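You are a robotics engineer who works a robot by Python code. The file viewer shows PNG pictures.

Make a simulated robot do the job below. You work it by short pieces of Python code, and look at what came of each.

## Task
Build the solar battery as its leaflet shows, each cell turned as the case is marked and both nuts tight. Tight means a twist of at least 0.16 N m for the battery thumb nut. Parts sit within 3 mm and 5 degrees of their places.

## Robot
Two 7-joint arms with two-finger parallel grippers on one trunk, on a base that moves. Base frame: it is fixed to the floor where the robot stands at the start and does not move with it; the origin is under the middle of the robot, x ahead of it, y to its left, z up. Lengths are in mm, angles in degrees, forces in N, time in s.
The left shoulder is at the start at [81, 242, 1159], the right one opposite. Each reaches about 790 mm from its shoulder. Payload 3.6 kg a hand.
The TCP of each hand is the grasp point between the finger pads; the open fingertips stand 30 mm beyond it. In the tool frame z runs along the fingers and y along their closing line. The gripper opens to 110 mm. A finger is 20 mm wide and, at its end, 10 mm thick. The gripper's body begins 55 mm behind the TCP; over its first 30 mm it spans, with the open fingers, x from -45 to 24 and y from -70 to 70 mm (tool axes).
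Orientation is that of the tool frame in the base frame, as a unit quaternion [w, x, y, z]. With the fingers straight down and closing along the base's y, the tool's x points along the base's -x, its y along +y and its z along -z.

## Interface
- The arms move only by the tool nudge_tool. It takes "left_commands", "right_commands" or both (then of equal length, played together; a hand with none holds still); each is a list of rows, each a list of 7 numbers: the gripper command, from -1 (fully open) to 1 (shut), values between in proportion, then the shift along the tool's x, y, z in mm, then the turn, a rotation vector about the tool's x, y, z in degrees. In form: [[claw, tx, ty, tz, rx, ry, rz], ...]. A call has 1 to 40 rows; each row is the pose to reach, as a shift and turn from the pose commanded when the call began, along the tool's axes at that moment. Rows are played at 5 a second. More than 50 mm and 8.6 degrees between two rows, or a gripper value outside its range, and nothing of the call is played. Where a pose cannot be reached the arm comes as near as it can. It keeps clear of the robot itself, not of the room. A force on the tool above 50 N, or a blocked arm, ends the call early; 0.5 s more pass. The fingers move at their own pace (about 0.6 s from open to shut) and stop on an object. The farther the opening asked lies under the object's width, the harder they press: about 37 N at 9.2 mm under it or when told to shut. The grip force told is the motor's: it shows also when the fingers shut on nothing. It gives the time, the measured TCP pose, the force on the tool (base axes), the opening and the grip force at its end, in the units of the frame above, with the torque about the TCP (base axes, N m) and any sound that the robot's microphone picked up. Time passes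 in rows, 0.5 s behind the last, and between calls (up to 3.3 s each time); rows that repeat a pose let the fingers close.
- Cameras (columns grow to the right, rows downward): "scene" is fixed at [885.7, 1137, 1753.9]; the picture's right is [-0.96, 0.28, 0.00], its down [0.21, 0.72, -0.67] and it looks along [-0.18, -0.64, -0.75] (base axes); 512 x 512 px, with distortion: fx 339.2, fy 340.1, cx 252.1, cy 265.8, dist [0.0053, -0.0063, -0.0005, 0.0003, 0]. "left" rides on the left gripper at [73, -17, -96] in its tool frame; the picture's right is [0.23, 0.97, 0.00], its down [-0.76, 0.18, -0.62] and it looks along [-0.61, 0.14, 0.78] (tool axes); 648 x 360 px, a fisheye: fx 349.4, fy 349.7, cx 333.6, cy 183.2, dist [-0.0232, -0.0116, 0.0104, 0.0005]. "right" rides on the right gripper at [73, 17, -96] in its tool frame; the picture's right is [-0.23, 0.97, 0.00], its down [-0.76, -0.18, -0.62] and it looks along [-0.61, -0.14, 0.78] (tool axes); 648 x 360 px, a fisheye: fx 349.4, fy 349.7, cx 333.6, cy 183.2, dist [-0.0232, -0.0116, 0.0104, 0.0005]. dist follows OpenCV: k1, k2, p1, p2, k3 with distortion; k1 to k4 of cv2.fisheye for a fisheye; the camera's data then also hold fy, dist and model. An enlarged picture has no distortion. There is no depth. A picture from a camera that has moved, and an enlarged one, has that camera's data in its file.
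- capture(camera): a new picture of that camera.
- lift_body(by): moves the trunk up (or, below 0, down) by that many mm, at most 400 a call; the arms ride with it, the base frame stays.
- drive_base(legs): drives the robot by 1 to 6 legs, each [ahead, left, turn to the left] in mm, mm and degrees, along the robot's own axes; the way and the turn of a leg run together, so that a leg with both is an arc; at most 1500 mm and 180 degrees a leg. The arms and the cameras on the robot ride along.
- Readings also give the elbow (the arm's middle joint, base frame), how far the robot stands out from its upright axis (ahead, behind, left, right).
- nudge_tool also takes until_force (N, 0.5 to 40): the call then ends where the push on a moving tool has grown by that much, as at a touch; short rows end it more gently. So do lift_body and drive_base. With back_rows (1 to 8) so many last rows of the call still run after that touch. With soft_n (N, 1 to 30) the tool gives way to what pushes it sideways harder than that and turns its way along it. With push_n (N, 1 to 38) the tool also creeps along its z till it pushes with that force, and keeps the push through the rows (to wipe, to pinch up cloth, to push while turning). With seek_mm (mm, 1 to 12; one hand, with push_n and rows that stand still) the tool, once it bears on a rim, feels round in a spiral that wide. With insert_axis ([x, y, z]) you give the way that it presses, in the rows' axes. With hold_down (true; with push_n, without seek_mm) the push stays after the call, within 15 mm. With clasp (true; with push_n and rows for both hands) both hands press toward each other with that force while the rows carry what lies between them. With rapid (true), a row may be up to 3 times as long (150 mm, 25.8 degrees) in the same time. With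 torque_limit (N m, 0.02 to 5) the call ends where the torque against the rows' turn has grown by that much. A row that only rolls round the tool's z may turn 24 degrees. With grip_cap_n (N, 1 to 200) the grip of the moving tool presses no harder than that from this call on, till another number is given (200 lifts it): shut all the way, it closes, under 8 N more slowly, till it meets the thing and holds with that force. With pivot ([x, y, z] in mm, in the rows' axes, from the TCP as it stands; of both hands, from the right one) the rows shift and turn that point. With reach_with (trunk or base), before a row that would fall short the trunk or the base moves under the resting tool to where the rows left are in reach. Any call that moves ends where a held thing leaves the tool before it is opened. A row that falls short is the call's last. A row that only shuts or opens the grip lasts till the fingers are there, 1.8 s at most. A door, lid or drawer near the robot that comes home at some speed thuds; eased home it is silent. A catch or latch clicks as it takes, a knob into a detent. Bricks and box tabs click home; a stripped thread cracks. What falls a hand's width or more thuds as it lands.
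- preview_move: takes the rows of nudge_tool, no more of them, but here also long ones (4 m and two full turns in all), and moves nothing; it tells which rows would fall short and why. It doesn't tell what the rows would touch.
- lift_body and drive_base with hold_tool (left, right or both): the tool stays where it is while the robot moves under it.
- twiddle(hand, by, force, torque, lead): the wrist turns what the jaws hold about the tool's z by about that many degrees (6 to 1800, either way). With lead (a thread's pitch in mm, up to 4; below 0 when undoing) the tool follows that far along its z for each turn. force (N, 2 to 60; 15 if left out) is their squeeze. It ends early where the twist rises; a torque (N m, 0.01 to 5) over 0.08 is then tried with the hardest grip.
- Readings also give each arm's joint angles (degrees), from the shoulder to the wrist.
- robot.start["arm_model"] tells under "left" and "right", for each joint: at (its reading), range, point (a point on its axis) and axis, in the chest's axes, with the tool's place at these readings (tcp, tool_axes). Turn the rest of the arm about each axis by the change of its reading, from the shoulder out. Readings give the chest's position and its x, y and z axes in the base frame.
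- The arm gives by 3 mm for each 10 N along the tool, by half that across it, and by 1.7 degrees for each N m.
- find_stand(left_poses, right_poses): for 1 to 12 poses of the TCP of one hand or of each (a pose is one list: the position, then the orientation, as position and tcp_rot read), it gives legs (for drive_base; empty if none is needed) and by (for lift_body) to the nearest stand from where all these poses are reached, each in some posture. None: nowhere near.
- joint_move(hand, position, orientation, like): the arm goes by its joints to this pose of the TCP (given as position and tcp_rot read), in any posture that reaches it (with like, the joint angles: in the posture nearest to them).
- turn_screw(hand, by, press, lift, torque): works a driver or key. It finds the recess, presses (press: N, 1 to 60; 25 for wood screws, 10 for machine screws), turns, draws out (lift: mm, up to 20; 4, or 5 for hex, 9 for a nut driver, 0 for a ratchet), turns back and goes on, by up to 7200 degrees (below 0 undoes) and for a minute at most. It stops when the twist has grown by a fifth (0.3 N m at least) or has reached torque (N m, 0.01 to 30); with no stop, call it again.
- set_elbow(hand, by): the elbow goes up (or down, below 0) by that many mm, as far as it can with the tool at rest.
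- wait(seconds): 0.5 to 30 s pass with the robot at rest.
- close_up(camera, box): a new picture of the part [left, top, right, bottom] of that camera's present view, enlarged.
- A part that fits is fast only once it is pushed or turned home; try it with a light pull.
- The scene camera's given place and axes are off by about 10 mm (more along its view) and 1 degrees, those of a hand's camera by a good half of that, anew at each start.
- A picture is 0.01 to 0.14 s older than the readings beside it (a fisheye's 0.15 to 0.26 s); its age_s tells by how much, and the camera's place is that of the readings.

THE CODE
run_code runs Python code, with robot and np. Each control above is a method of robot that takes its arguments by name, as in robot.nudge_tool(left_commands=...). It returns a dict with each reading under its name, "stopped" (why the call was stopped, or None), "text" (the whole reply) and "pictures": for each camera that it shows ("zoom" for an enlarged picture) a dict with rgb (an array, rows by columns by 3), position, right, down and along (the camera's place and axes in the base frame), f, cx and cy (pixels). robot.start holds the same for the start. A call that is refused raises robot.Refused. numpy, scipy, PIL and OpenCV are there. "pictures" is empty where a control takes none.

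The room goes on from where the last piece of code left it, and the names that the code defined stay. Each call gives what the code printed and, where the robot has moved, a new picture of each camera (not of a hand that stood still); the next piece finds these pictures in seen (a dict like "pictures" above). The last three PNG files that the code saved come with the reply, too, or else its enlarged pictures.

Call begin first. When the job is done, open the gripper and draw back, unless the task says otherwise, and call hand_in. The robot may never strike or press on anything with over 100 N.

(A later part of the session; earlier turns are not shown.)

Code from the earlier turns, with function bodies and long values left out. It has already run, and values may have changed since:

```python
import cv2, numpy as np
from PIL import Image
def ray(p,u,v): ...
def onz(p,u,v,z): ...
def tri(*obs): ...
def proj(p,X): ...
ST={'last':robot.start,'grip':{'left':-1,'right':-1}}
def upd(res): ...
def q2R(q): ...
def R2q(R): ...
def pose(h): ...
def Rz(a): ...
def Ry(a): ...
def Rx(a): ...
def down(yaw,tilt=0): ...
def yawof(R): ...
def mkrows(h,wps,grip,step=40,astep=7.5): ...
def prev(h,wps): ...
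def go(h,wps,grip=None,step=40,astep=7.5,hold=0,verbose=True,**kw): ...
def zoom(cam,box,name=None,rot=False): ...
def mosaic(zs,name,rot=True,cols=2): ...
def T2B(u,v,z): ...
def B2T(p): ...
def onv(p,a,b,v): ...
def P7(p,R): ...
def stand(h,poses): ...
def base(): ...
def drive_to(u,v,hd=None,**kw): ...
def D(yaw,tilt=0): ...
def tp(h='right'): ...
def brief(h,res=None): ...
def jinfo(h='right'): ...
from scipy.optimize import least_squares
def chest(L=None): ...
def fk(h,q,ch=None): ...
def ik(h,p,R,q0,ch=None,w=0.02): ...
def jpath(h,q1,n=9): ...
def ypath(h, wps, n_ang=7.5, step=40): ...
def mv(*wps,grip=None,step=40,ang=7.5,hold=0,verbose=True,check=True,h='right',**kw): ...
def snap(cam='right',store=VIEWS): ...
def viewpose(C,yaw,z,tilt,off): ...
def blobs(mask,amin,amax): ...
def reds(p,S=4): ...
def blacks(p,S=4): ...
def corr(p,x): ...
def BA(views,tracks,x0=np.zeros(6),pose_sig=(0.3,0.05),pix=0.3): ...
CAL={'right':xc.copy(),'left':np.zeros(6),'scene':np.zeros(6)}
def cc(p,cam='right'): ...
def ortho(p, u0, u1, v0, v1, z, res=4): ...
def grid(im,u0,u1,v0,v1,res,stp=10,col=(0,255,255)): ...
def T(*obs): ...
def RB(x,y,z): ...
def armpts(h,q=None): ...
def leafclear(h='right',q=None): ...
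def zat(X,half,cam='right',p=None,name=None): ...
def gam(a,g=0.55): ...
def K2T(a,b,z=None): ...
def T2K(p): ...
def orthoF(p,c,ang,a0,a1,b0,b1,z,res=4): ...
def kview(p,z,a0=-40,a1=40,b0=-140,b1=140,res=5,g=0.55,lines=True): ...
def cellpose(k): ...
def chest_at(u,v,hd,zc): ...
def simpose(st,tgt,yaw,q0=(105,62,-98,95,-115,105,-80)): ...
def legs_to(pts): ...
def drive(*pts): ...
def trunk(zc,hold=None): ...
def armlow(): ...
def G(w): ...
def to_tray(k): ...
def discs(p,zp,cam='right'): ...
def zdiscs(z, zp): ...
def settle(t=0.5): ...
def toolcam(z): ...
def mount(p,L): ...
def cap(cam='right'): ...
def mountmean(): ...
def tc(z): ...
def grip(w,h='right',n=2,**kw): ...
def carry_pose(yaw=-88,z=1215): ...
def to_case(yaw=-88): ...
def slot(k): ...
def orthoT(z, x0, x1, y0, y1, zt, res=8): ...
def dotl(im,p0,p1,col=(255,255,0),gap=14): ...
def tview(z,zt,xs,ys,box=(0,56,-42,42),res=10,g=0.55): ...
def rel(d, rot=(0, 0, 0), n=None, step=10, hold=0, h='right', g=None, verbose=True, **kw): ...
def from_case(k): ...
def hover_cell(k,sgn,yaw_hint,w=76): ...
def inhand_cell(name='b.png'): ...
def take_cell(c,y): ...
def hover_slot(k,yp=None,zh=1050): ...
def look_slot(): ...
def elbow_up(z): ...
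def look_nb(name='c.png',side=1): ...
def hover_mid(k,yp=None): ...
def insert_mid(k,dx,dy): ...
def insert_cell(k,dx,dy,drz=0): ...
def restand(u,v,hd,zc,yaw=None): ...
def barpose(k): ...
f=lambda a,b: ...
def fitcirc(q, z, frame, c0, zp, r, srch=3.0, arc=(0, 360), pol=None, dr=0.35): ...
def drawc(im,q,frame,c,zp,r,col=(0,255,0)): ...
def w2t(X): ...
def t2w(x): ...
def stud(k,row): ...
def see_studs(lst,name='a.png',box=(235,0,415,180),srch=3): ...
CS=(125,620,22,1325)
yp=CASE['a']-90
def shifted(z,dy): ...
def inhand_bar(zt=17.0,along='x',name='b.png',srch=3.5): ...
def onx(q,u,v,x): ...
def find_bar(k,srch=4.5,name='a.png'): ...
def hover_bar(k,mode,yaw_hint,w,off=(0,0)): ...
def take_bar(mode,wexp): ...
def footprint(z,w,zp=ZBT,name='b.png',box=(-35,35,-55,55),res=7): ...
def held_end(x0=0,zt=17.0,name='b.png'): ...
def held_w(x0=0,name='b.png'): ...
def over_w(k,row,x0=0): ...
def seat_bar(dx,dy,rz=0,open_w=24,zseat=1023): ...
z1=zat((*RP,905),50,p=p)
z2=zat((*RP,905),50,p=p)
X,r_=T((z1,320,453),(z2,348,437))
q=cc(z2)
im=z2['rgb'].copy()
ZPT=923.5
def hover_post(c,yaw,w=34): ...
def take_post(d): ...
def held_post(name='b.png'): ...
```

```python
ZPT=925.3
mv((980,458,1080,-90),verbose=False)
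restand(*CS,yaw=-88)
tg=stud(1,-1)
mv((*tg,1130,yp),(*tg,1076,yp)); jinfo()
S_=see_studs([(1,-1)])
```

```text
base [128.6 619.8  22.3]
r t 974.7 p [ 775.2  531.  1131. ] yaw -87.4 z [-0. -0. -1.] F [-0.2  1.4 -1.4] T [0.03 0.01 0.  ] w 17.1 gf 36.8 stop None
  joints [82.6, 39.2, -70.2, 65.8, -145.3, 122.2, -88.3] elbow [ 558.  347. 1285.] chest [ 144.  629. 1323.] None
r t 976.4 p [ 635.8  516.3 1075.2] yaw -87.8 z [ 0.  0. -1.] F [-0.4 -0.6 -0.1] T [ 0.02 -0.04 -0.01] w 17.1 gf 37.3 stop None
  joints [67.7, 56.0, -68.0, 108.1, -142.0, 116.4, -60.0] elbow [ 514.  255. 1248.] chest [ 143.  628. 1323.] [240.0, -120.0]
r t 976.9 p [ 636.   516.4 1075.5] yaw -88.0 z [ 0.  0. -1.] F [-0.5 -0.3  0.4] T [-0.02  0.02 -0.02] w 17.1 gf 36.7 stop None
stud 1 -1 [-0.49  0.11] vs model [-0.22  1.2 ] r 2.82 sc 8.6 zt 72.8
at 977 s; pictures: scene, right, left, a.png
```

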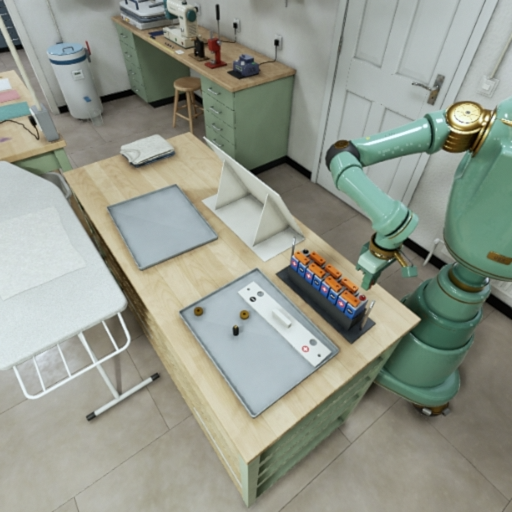

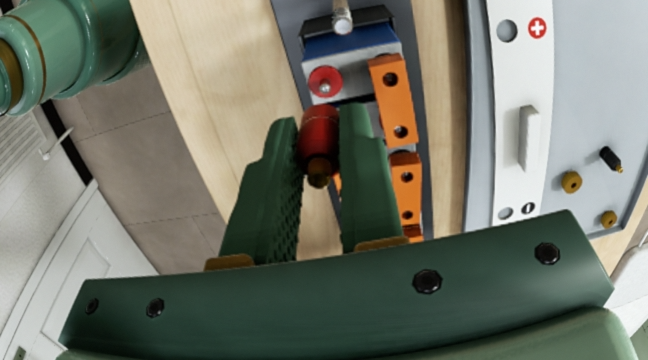

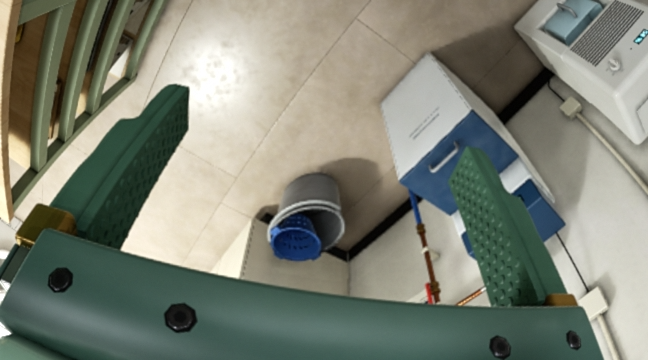

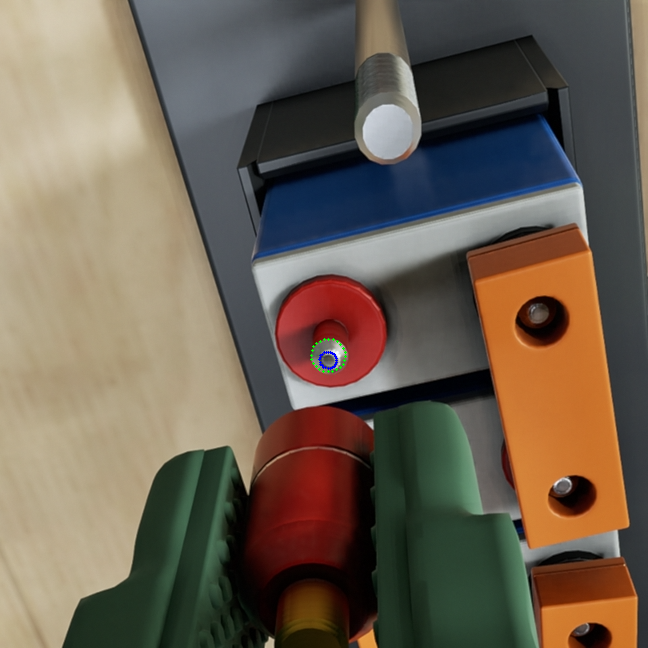

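```python
def seat_post(dx,dy,zb):
    settle(); z0=tp()[0][2]; zs=992.7+zb
    rel((dx,dy,z0-zs-16),step=12)
    res=rel((0,0,22),step=1.2,until_force=6); settle(); brief('right'); print('expected',zs)
    assert res['stopped'] and tp()[0][2]<zs+2.5,'not seated'
    rel((0,0,3.2),step=1.2,hold=2); rel((0,0,-3.0),verbose=False)
    grip(24); rel((0,0,-40),step=6,until_force=3,verbose=False); rel((0,0,-25),step=15); cap()
    return zoom('right',[235,20,415,200],'d.png')
z=seat_post(-0.6,0.1,35.9)
z=zat((*stud(1,-1),1005),43,cam='scene',name='b.png')
```

```text
r t 978.3 p [ 634.6  516.7 1044. ] yaw -88.0 z [ 0.  0. -1.] F [ 0.2  0.5 -0.7] T [-0.03  0.   -0.03] w 17.1 gf 37.2 stop None
r t 982.4 p [ 636.   516.6 1029.1] yaw -87.8 z [ 0. -0. -1.] F [-0.  -1.5  1.5] T [-0.03  0.01  0.02] w 17.1 gf 37.3 stop stopped in row 18 (right hand): the force on the tool changed by as much as was asked; the commanded pose now lies on the row's line, as far along as the tool got
r t 982.9 p [ 636.2  516.  1028.9] yaw -87.8 z [ 0.  0. -1.] F [-0.3 -0.2  1.9] T [ 0.01 -0.01  0.01] w 17.1 gf 37.1 stop None
expected 1028.6000000000001
r t 983.9 p [ 636.   516.3 1028.8] yaw -88.0 z [ 0. -0. -1.] F [-1.1 -1.7  9. ] T [-0.08  0.01  0.  ] w 17.1 gf 36.8 stop None
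r t 985.2 p [ 637.1  517.  1027.7] yaw -87.8 z [ 0.  0. -1.] F [0.3 0.1 0.3] T [ 0.02 -0.02 -0.03] w 24.0 gf 0.1 stop None
r t 988.2 p [ 635.8  516.7 1093.4] yaw -87.8 z [ 0.  0. -1.] F [ 0.2 -0.9 -0.1] T [-0.03 -0.04 -0.01] w 24.0 gf 0.0 stop None
at 989 s; pictures: scene, right, d.png, b.png
```

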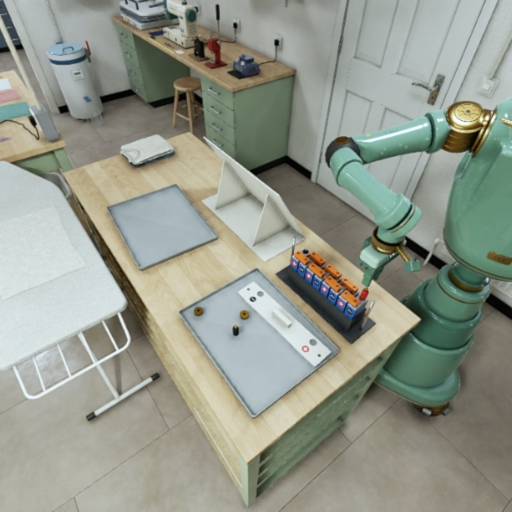

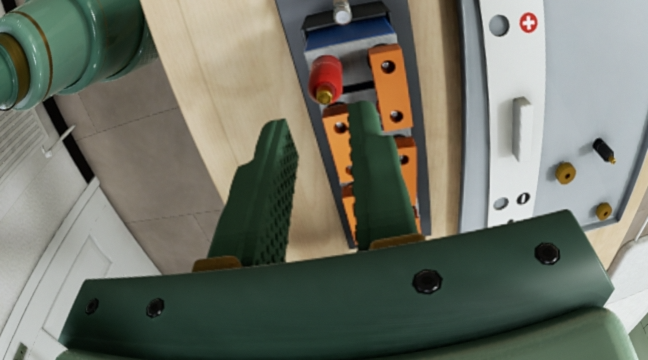

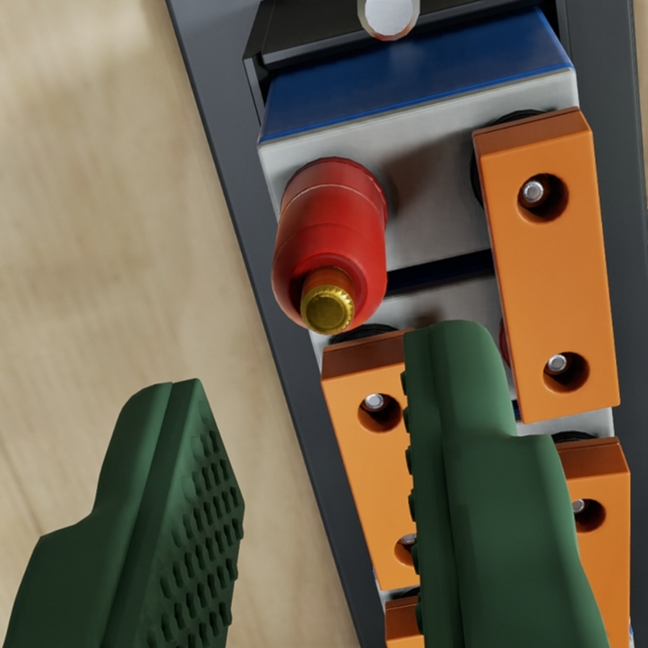

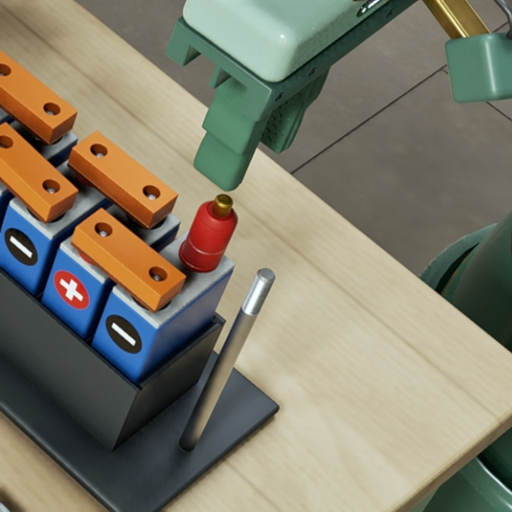

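```python
restand(195,460,63,1310,yaw=-90); print(leafclear())
mv((949,347,1080,-90)); jinfo(); print(leafclear())
c1,c2=hover_post((949,347),-90)
```

```text
base [191.6 460.4  62.8]
r t 999.8 p [ 773.8  531.4 1129.5] yaw -90.0 z [ 0.  0. -1.] F [ 0.9 -0.2  0.1] T [-0.02 -0.    0.01] w 24.0 gf 0.2 stop None
  joints [64.6, 94.8, -63.7, 113.9, -122.1, 105.3, -40.8] elbow [ 709.  250. 1333.] chest [ 201.  480. 1322.] None
(195, 166)
r t 1001.7 p [ 949.3  347.4 1079.7] yaw -90.0 z [ 0.  0. -1.] F [ 0.1  0.2 -0.3] T [-0.01  0.    0.03] w 24.0 gf 0.1 stop None
  joints [57.0, 100.7, -73.7, 69.6, -102.6, 88.1, -85.0] elbow [ 696.  227. 1339.] chest [ 203.  480. 1319.] [250.0, -80.0]
(195, 163)
  joints [51.4, 91.5, -85.4, 60.8, -88.0, 69.4, -82.8] elbow [ 713.  260. 1306.] chest [ 202.  479. 1318.] [250.0, -90.0]
tip [ 0.89 -0.89] 4.081 10.714482011010688 foot [ 1.37 -0.71] 9.1 10.403700900848314
at 1003 s; pictures: scene, right, left, a.png
```

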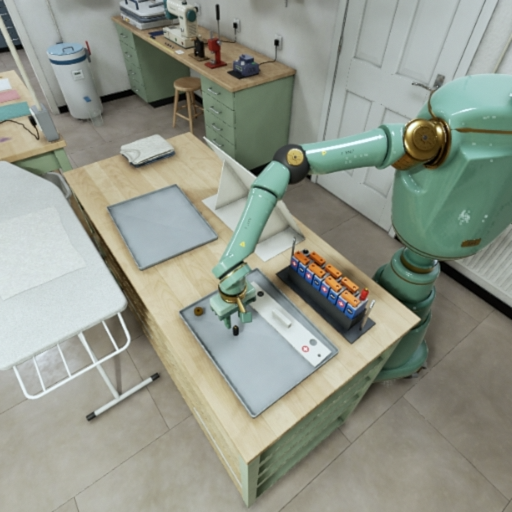

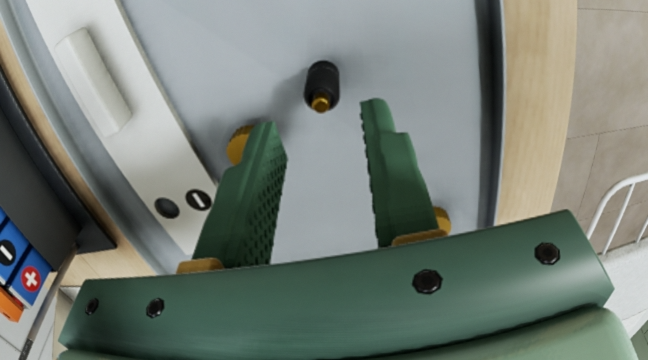

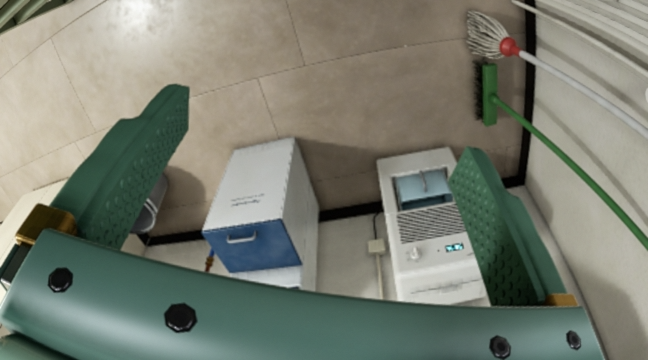

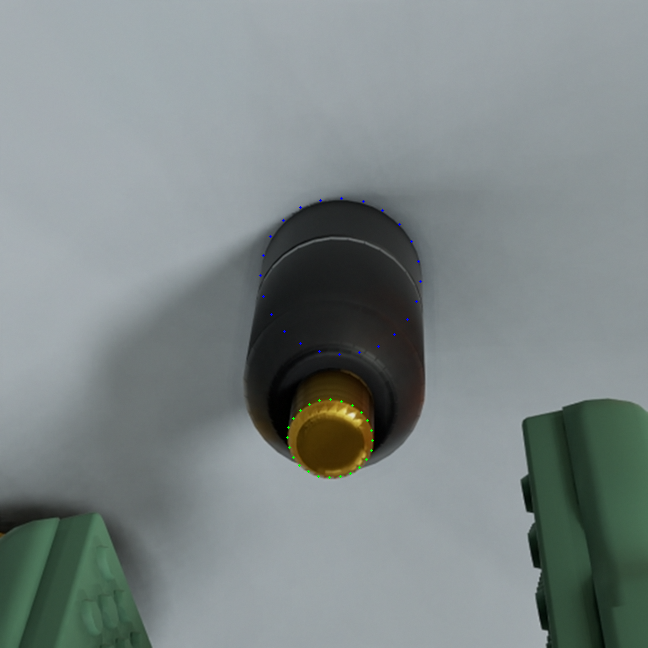

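```python
take_post((1.1,-0.8)); z=held_post()
mv((940,360,1080,-90),verbose=False)
restand(*CS,yaw=-88); elbow_up(1330)
tg=stud(8,-1)
mv((*tg,1130,yp),(*tg,1076,yp)); jinfo(); print(leafclear())
S_=see_studs([(8,-1)])
```

```text
r t 1004.0 p [948.4 346.3 975.1] yaw -90.1 z [-0.01 -0.   -1.  ] F [-0.   0.2 -0.6] T [-0.02 -0.02  0.  ] w 33.9 gf 0.1 stop None
r t 1007.7 p [948.6 346.9 919. ] yaw -90.1 z [-0.   -0.01 -1.  ] F [ 0.4 -0.   0.3] T [0.   0.   0.02] w 33.9 gf 0.0 stop None
r t 1009.2 p [948.8 346.7 920.8] yaw -90.1 z [-0.   -0.01 -1.  ] F [0.5 0.5 1.4] T [0.01 0.01 0.01] w 16.6 gf 37.0 stop None
r t 1010.8 p [949.2 347.9 980. ] yaw -90.1 z [-0.01 -0.   -1.  ] F [ 0.2  0.8 -0.1] T [ 0.04 -0.01 -0.02] w 16.6 gf 36.6 stop None
held tip [ 0.46 -0.  ] 4.017 10.282251532245086 foot [1.06 0.08] 8.73 15.436598998433993 zb 34.69999999999993
base [126.6 619.4  22.3]
r t 1025.2 p [ 777.7  533.6 1129.2] yaw -87.6 z [ 0.  0. -1.] F [ 1.7  0.5 -0.7] T [-0.01  0.01 -0.04] w 16.6 gf 36.4 stop None
  joints [77.9, 37.9, -61.7, 66.1, -154.1, 127.2, -92.1] elbow [ 559.  351. 1269.] chest [ 145.  629. 1325.] None
  joints [93.9, 40.6, -93.4, 65.8, -121.9, 106.1, -78.6] elbow [ 560.  342. 1328.] chest [ 145.  628. 1326.] None
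r t 1028.7 p [ 641.   291.4 1075.6] yaw -88.1 z [-0.01  0.   -1.  ] F [ 0.4 -0.3 -0.2] T [-0.01  0.01  0.02] w 16.6 gf 36.9 stop None
  joints [89.0, 88.9, -97.2, 105.3, -121.5, 95.0, -81.6] elbow [ 402.  134. 1321.] chest [ 144.  626. 1327.] [250.0, -90.0]
(115, 166)
r t 1029.2 p [ 641.2  291.7 1075.7] yaw -88.1 z [-0.01  0.   -1.  ] F [ 0.9  0.  -0.3] T [-0.03  0.01 -0.02] w 16.6 gf 37.5 stop None
stud 8 -1 [0.46 0.49] vs model [ 0.22 -1.58] r 3.09 sc 12.9 zt 73.0
at 1029 s; pictures: scene, right, left, b.png, a.png
```

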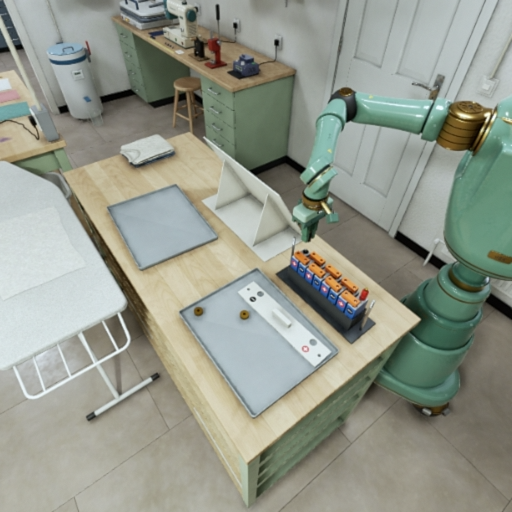

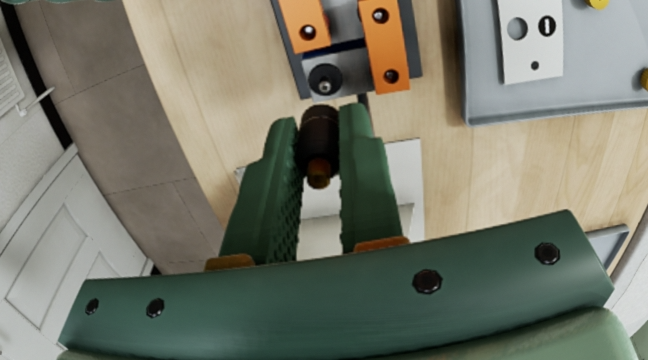

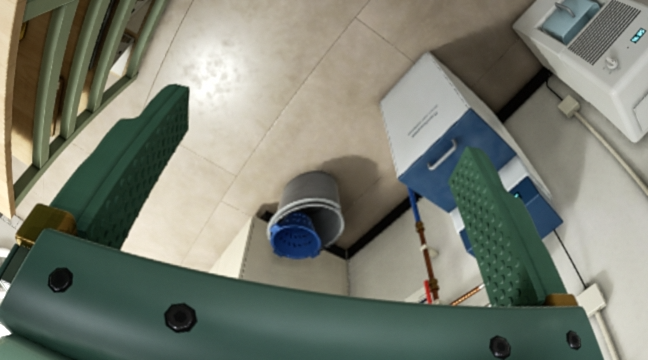

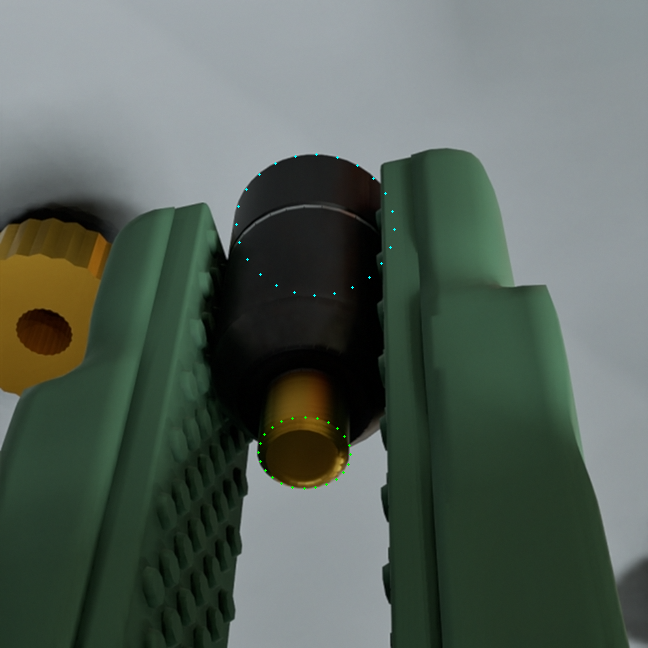

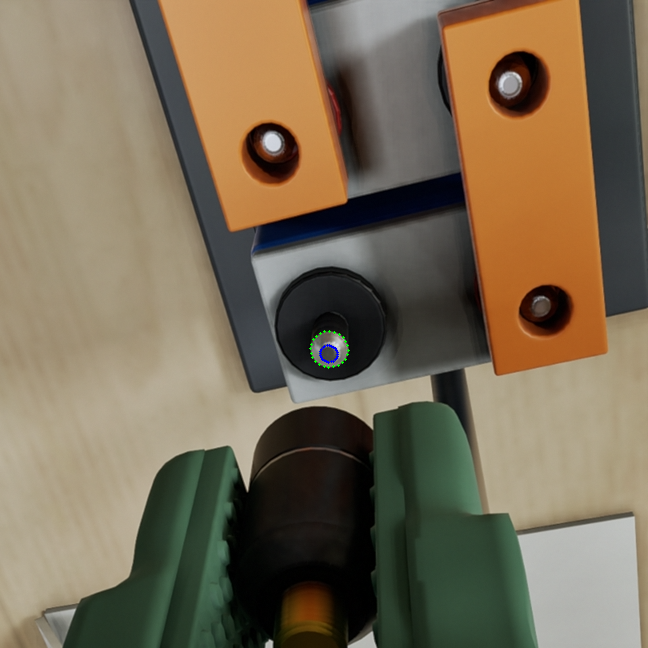

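```python
z=seat_post(0.1,0.45,35.7)
RV={}
for nm,b_ in (('R',-148),('L',148)):
    for yw in (-90,-180):
        mv((*K2T(0,b_*0.97),1125,yw),grip=G(70),verbose=False); p=cap()
        RV[nm,yw]=zat((*K2T(-5,b_*0.9),1030),70,p=p)
mosaic(list(RV.values()),'a.png',rot=False)
```

```text
r t 1030.6 p [ 643.9  292.3 1044. ] yaw -88.1 z [-0.01  0.   -1.  ] F [-0.1  0.5  0.1] T [ 0.04 -0.01 -0.01] w 16.6 gf 37.0 stop None
r t 1034.5 p [ 643.   292.3 1027.8] yaw -88.1 z [-0.01  0.   -1.  ] F [ 0.6 -0.6  2.2] T [-0.06  0.03 -0.01] w 16.6 gf 37.3 stop stopped in row 17 (right hand): the force on the tool changed by as much as was asked; the commanded pose now lies on the row's line, as far along as the tool got
r t 1035.0 p [ 643.   292.3 1027.8] yaw -88.1 z [-0.01  0.   -1.  ] F [-0.3  0.4  1.5] T [-0.02  0.01 -0.03] w 16.6 gf 37.3 stop None
expected 1028.4
r t 1036.1 p [ 642.8  292.3 1027.7] yaw -88.1 z [-0.  0. -1.] F [-0.4  0.1  6.9] T [-0.02 -0.02  0.05] w 16.6 gf 36.9 stop None
r t 1037.4 p [ 641.8  291.4 1027.3] yaw -88.1 z [-0.01  0.   -1.  ] F [-0.1  0.  -0.1] T [ 0.01 -0.    0.01] w 23.7 gf 0.1 stop None
r t 1040.3 p [ 644.4  292.7 1092.8] yaw -88.1 z [-0.01  0.   -1.  ] F [ 0.2 -0.1 -0.2] T [-0.01 -0.01  0.02] w 23.7 gf 0.1 stop None
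at 1052 s; pictures: scene, right, d.png, a.png
```

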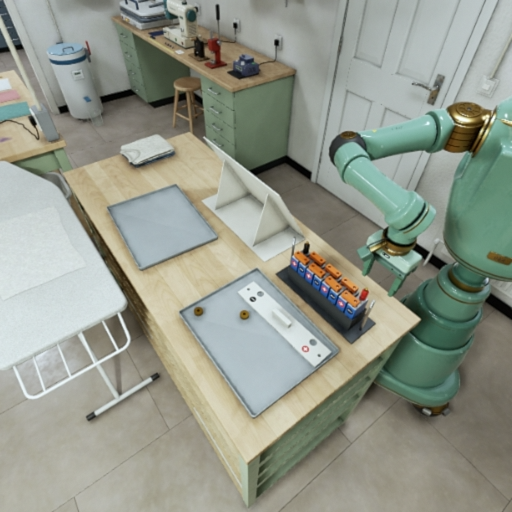

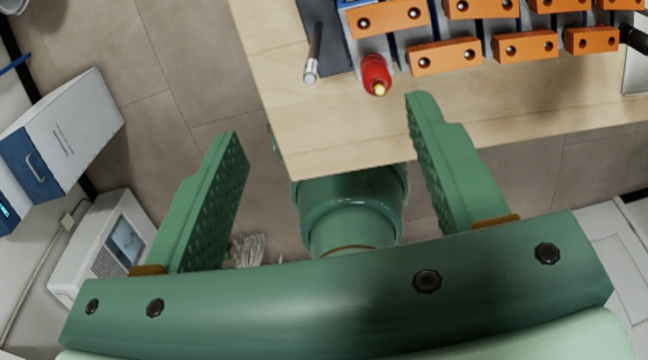

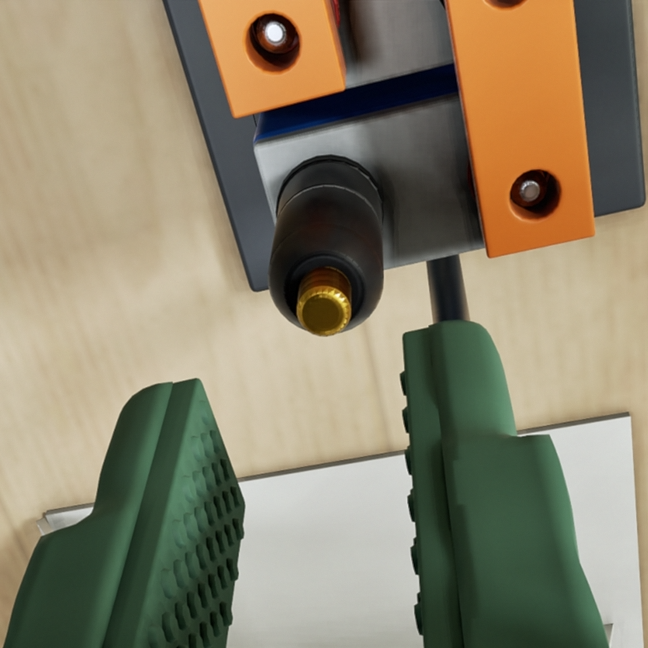

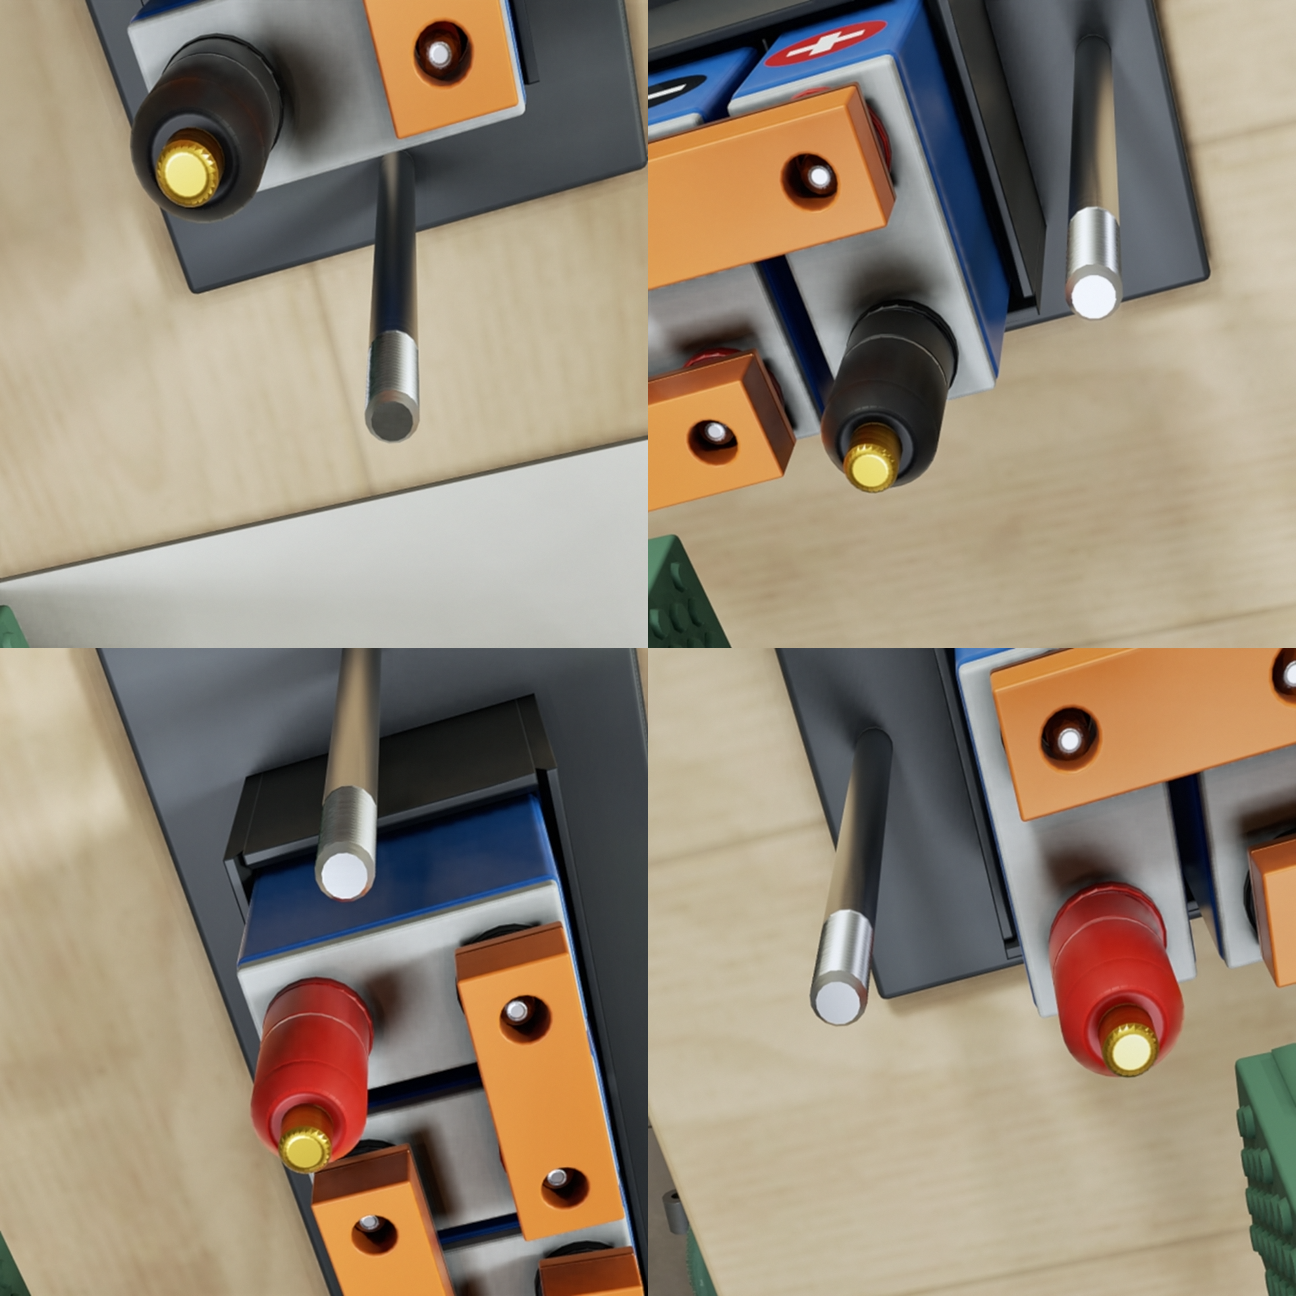

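```python
rR=T((RV['R',-90],392,421),(RV['R',-180],446,297)); pR=T((RV['R',-90],186,174),(RV['R',-180],222,469))
rL=T((RV['L',-90],344,228),(RV['L',-180],190,354)); pL=T((RV['L',-90],304,503),(RV['L',-180],484,404))
for n_,x in (('rodR',rR),('postR',pR),('rodL',rL),('postL',pL)): print(n_,x,T2K(x[0]))
print(np.linalg.norm(rR[0]-rL[0]))
print('rod dia',np.linalg.norm(onz(cc(RV['L',-90]),315,222,1033)-onz(cc(RV['L',-90]),375,222,1033)))
print('thread end',T((RV['L',-90],349,138+26),(RV['L',-180],200,262+26)))
restand(175,600,42,1330,yaw=-178)
LC=np.array([819.5,390.])
LV={}
for nm,b_ in (('L',125),('C',0),('R',-125)):
    mv((LC[0]-0.075*b_,LC[1]+b_,1010,-178),verbose=False); jinfo(); print(leafclear()); p=cap()
    LV[nm]=zat((LC[0]-0.075*b_,LC[1]+b_,890),75,p=p)
mosaic(list(LV.values()),'a.png',rot=False,cols=3)
```

```text
rodR (array([ 660.5,  254.3, 1031.6]), array([0.8, 0.8])) [  -0.99 -150.56]
postR (array([ 642.4,  292.8, 1031.9]), array([0.9, 0.9])) [ -17.7  -111.44]
rodL (array([ 652.4,  555.4, 1033.6]), array([0.1, 0.1])) [  1.69 150.64]
postL (array([ 636.4,  517.1, 1033.6]), array([0.3, 0.3])) [-15.67 112.93]
301.21557064667155
rod dia 7.840497312310156
thread end (array([ 652.3,  555.4, 1007.3]), array([0.2, 0.2]))
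base [176.1 600.3  42.2]
r t 1058.1 p [ 772.4  530.6 1131.5] yaw -177.9 z [ 0.01  0.01 -1.  ] F [-0.  -0.4 -0.2] T [-0.03  0.04 -0.05] w 69.6 gf 0.1 stop None
  joints [81.8, 80.1, -77.5, 104.7, -128.1, 111.5, 27.7] elbow [ 629.  276. 1312.] chest [ 189.  615. 1324.] None
  joints [67.0, 74.9, -80.4, 90.1, -122.8, 88.5, 29.3] elbow [ 639.  296. 1278.] chest [ 190.  615. 1323.] [140.0, -200.0]
(173, 124)
  joints [61.5, 89.1, -80.5, 88.2, -112.8, 80.5, 16.4] elbow [ 596.  236. 1308.] chest [ 190.  614. 1323.] [150.0, -180.0]
(153, 154)
  joints [56.8, 96.2, -83.8, 74.6, -97.9, 73.8, -5.3] elbow [ 575.  211. 1329.] chest [ 190.  614. 1323.] [170.0, -160.0]
(126, 167)
at 1063 s; pictures: scene, right, left, a.png
```

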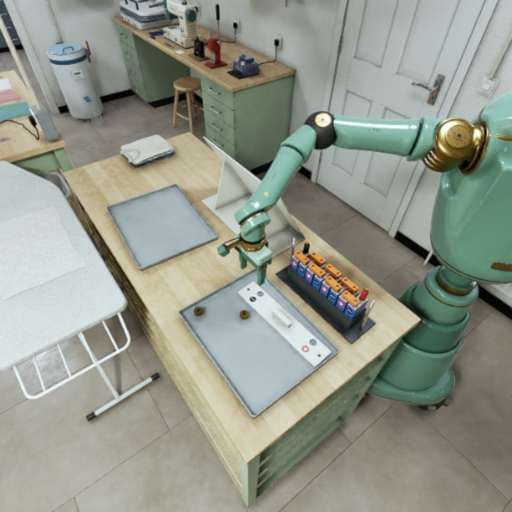

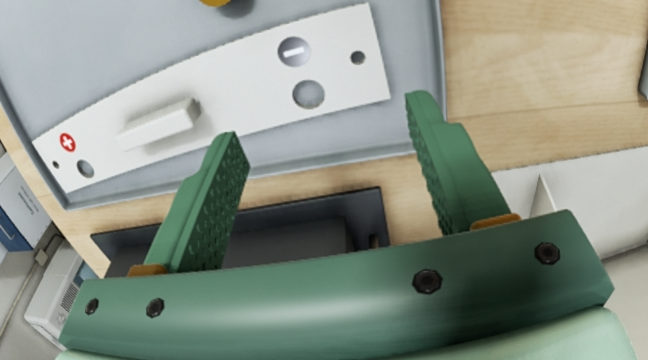

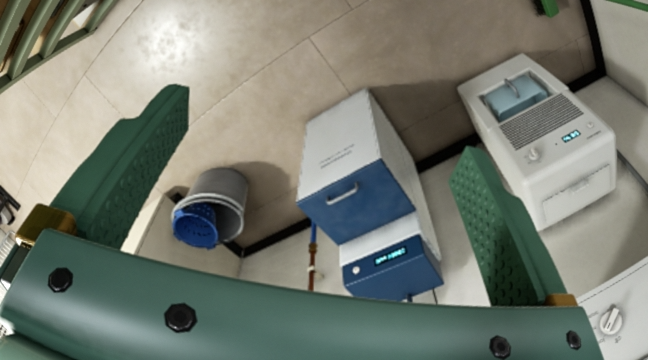

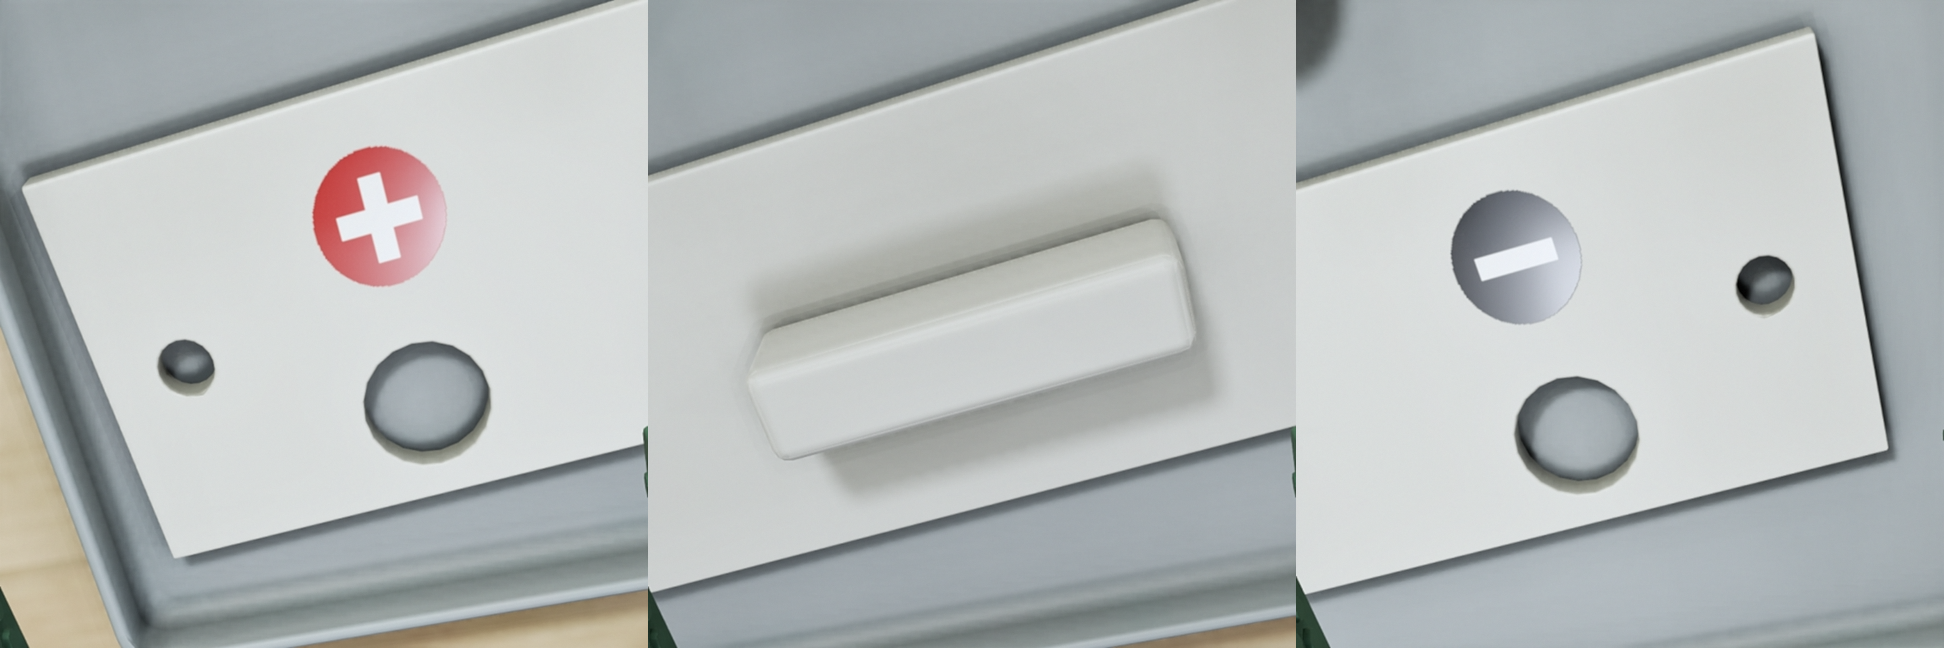

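```python
def oz(z,u,v,zp): return B2T(onz(cc(z),u,v,zp))
for zp in (888.3,):
    hL=oz(LV['L'],186.5,367,zp); hR=oz(LV['R'],469,285,zp); bL=oz(LV['L'],427.5,402,zp); bR=oz(LV['R'],281,434,zp)
    print(hL,hR,np.linalg.norm(hL-hR),bL,bR,np.linalg.norm(bL-bR))
    print('dia',np.linalg.norm(oz(LV['L'],158,367,zp)-oz(LV['L'],215,367,zp)),np.linalg.norm(oz(LV['L'],364,402,zp)-oz(LV['L'],491,402,zp)))
    print('corners',oz(LV['L'],23,189,zp),oz(LV['L'],174,558,zp),oz(LV['R'],518,37,zp),oz(LV['R'],592,449,zp))
# hole depth from lower rim
for zp in (886,885,884,883): print(zp,oz(LV['L'],427.5,451,zp)[:2],oz(LV['L'],430,464,888.3)[:2])
hb=[oz(LV['C'],*uv,888.3) for uv in ((120,329),(515,218))]; print('handle base',hb)
for zp in (902,906,910): print(zp,[oz(LV['C'],*uv,zp)[:2] for uv in ((100,378),(527,255),(546,347),(133,461))])
d=hL-hR; print('angle',np.degrees(np.arctan2(d[1],d[0]))-90,'centre',(hL+hR)/2)
```

```text
[803.93 541.65 888.3 ] [827.65 242.03 888.3 ] 300.5580977837797 [790.01 501.65 888.3 ] [807.85 278.8  888.3 ] 223.56751278145921
dia 9.869571650658882 22.35787992978974
corners [836.75 559.32 888.3 ] [768.24 554.19 888.3 ] [862.3  229.79 888.3 ] [794.6  224.29 888.3 ]
886 [779.85 503.2 ] [778.33 503.06]
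885 [779.39 503.24] [778.33 503.06]
884 [778.93 503.28] [778.33 503.06]
883 [778.47 503.32] [778.33 503.06]
handle base [array([820.39, 426.67, 888.3 ]), array([825.16, 358.27, 888.3 ])]
902 [array([817.64, 428.89]), array([823.42, 357.89]), array([808.44, 356.6 ]), array([802.56, 428.09])]
906 [array([819.05, 427.75]), array([824.71, 358.13]), array([810.02, 356.87]), array([804.26, 426.96])]
910 [array([820.45, 426.61]), array([826.  , 358.37]), array([811.61, 357.14]), array([805.96, 425.84])]
angle 4.525417811394803 centre [815.79 391.84 888.3 ]
at 1063 s; pictures: none, as the robot has not moved
```

```python
mv((900,330,1100,-90)); settle()
ROD={'R':np.array([660.5,254.3,1032.8]),'L':np.array([652.4,555.4,1033.2])}
SB={'R':[252,198,337,283],'L':[328,258,413,343]}
SZ={k:zoom('scene',b) for k,b in SB.items()}
def crop(z,c,h=64,S=5):
    x,y=int(c[0]),int(c[1]); return cv2.resize(z['rgb'][y-h:y+h,x-h:x+h],None,fx=S,fy=S,interpolation=cv2.INTER_CUBIC)
mosaic(list(SZ.values()),'a.png',rot=False)
print({k:proj(SZ[k],T2B(*ROD[k])) for k in SZ},SZ['R']['f'])
```

```text
r t 1066.0 p [ 899.7  328.8 1099.3] yaw -90.0 z [-0.    0.01 -1.  ] F [-0.1  0.   0.3] T [ 0.03 -0.    0.  ] w 69.6 gf 0.1 stop None
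{'R': array([[302.83, 258.86]]), 'L': array([[330.39, 287.73]])} 2044.2
at 1066 s; pictures: scene, right, a.png
```

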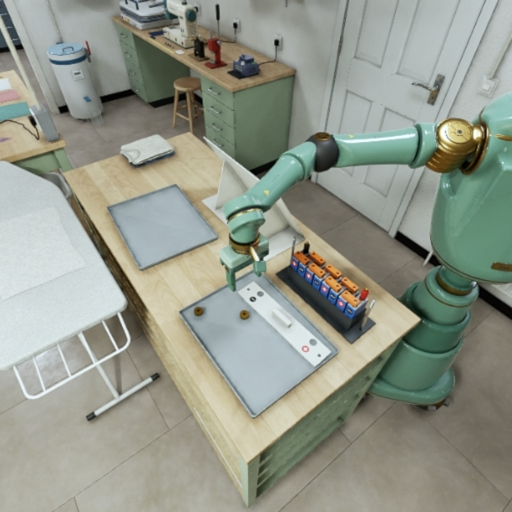

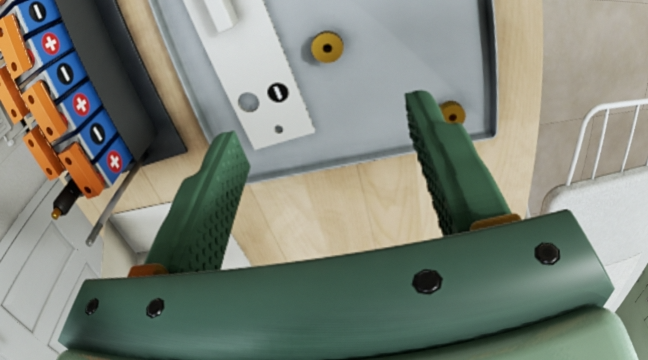

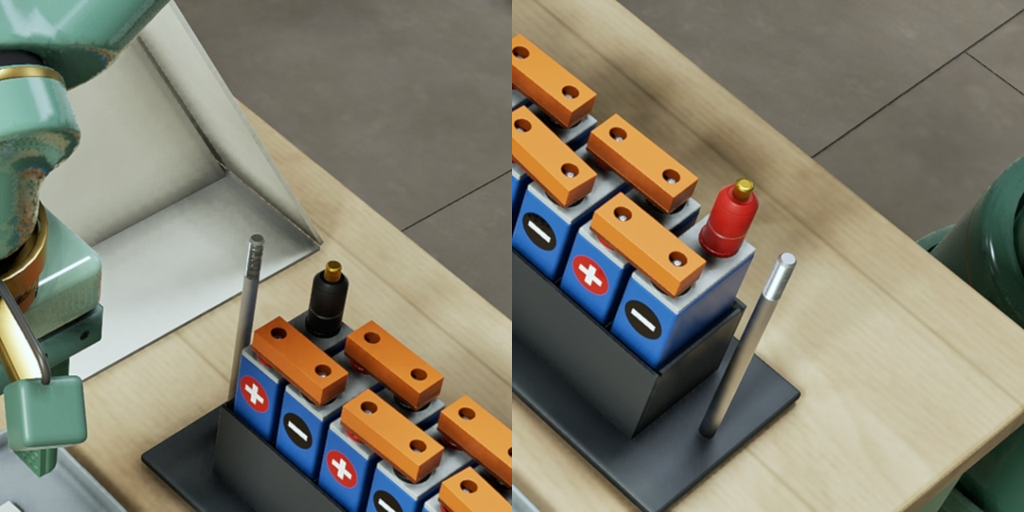

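```python
def cropg(z,c,h=32,S=10,name=None):
    x,y=int(c[0]),int(c[1]); im=cv2.resize(z['rgb'][y-h:y+h,x-h:x+h],None,fx=S,fy=S,interpolation=cv2.INTER_CUBIC)
    for k in range(-h+2,h,10):
        cv2.putText(im,str(x+k),((h+k)*S-8,12),0,.4,(0,255,255)); cv2.line(im,((h+k)*S+S//2,14),((h+k)*S+S//2,24),(0,255,255))
        cv2.putText(im,str(y+k),(0,(h+k)*S+8),0,.4,(0,255,255)); cv2.line(im,(28,(h+k)*S+S//2),(38,(h+k)*S+S//2),(0,255,255))
    return im
Image.fromarray(np.hstack([cropg(SZ['R'],(257,240)),cropg(SZ['L'],(275,260))])).save('a.png')
SZ['lidL']=zoom('scene',[270,305,355,390]); SZ['lidR']=zoom('scene',[205,255,290,340])
mosaic([SZ['lidR'],SZ['lidL']],'b.png',rot=False)
```

```text
at 1066 s; pictures: a.png, b.png
```

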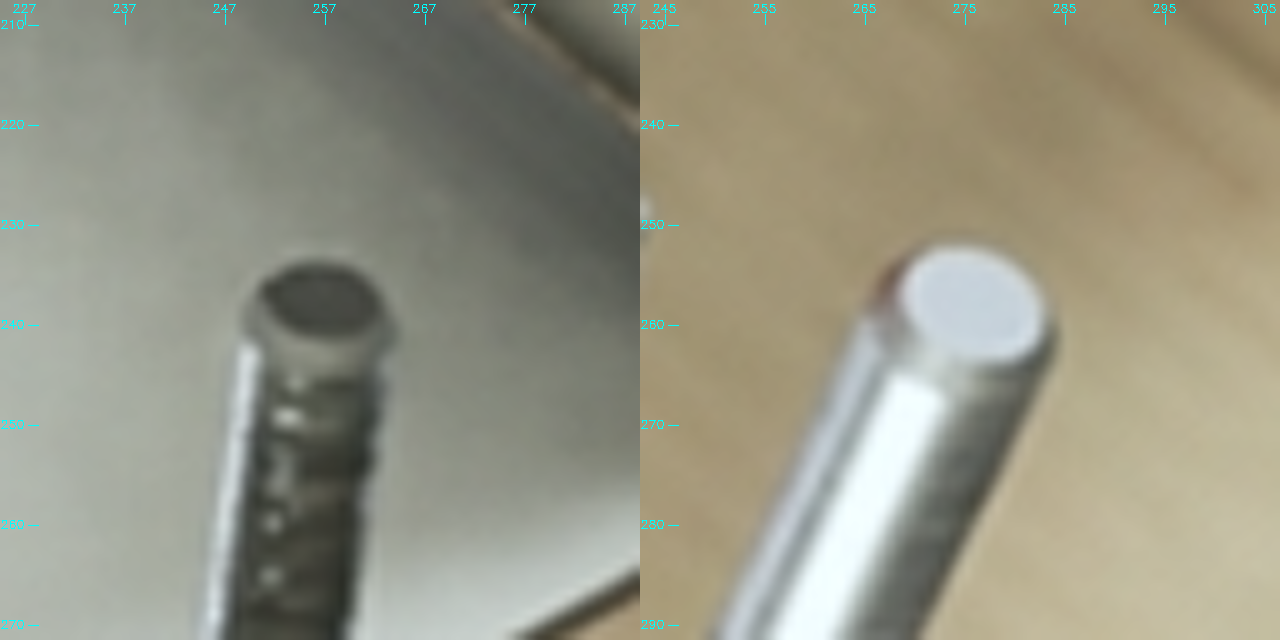

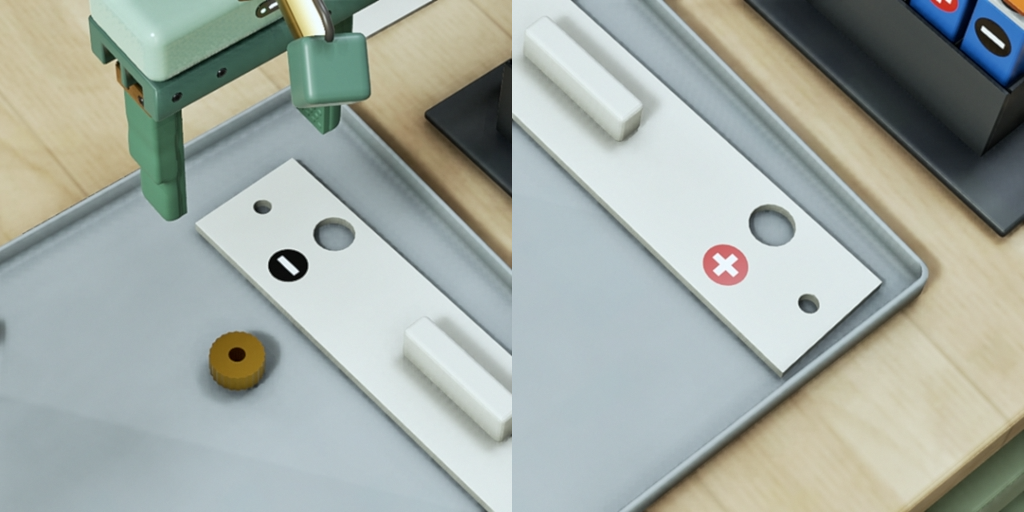

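```python
RP_={'R':(256.6,237.5),'L':(275.6,257.7)}
kp=[(SZ['R'],RP_['R'],ROD['R']),(SZ['L'],RP_['L'],ROD['L']),(SZ['R'],(333.5,265),(642.4,292.8,1033)),(SZ['L'],(233,185),(636.4,517.1,1033.3)),
(SZ['lidR'],(262,206.5),hR),(SZ['lidR'],(334.5,233.5),bR),(SZ['lidL'],(296.5,303),hL),(SZ['lidL'],(260,225),bL)]
def fs(x): return np.concatenate([proj(corr(z_,x),T2B(*X))[0]-uv for z_,uv,X in kp]+[x/np.array([10,10,15,1,1,1])])
sol=least_squares(fs,np.zeros(6)); CAL['scene']=sol.x; print(sol.x,sol.fun[:16])
LCEN=(hL+hR)[:2]/2; ylid=4.5-90
mv((*LCEN,1060,ylid),(*LCEN,975,ylid),grip=G(34)); jinfo(); p=cap()
z=zoom('right',[205,0,445,240]); zt=tp()[0][2]
Image.fromarray(np.hstack([tview(z,zt-908.3,(-35,0,35),(-7.5,0,7.5),box=(-45,45,-42,42),res=7,g=1.6),tview(z,zt-888.3,(-35,0,35),(-34,0,34),box=(-45,45,-42,42),res=7,g=1.6)])).save('a.png')
```

```text
[17.39  3.98 -3.86 -0.37  0.27  0.33] [ 0.18 -0.74  0.53  1.56  1.45 -0.44 -0.72 -0.54 -0.19  1.35 -1.08  1.35  0.63 -0.51 -0.76 -1.89]
r t 1068.1 p [815.4 393.  975.9] yaw -85.3 z [ 0.  0. -1.] F [-0.2 -0.3  0. ] T [ 0.01 -0.03 -0.02] w 33.6 gf 0.1 stop None
  joints [50.8, 86.5, -74.7, 86.0, -111.3, 74.0, -74.0] elbow [ 603.  245. 1297.] chest [ 190.  614. 1323.] [240.0, -90.0]
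at 1069 s; pictures: scene, right, a.png
```

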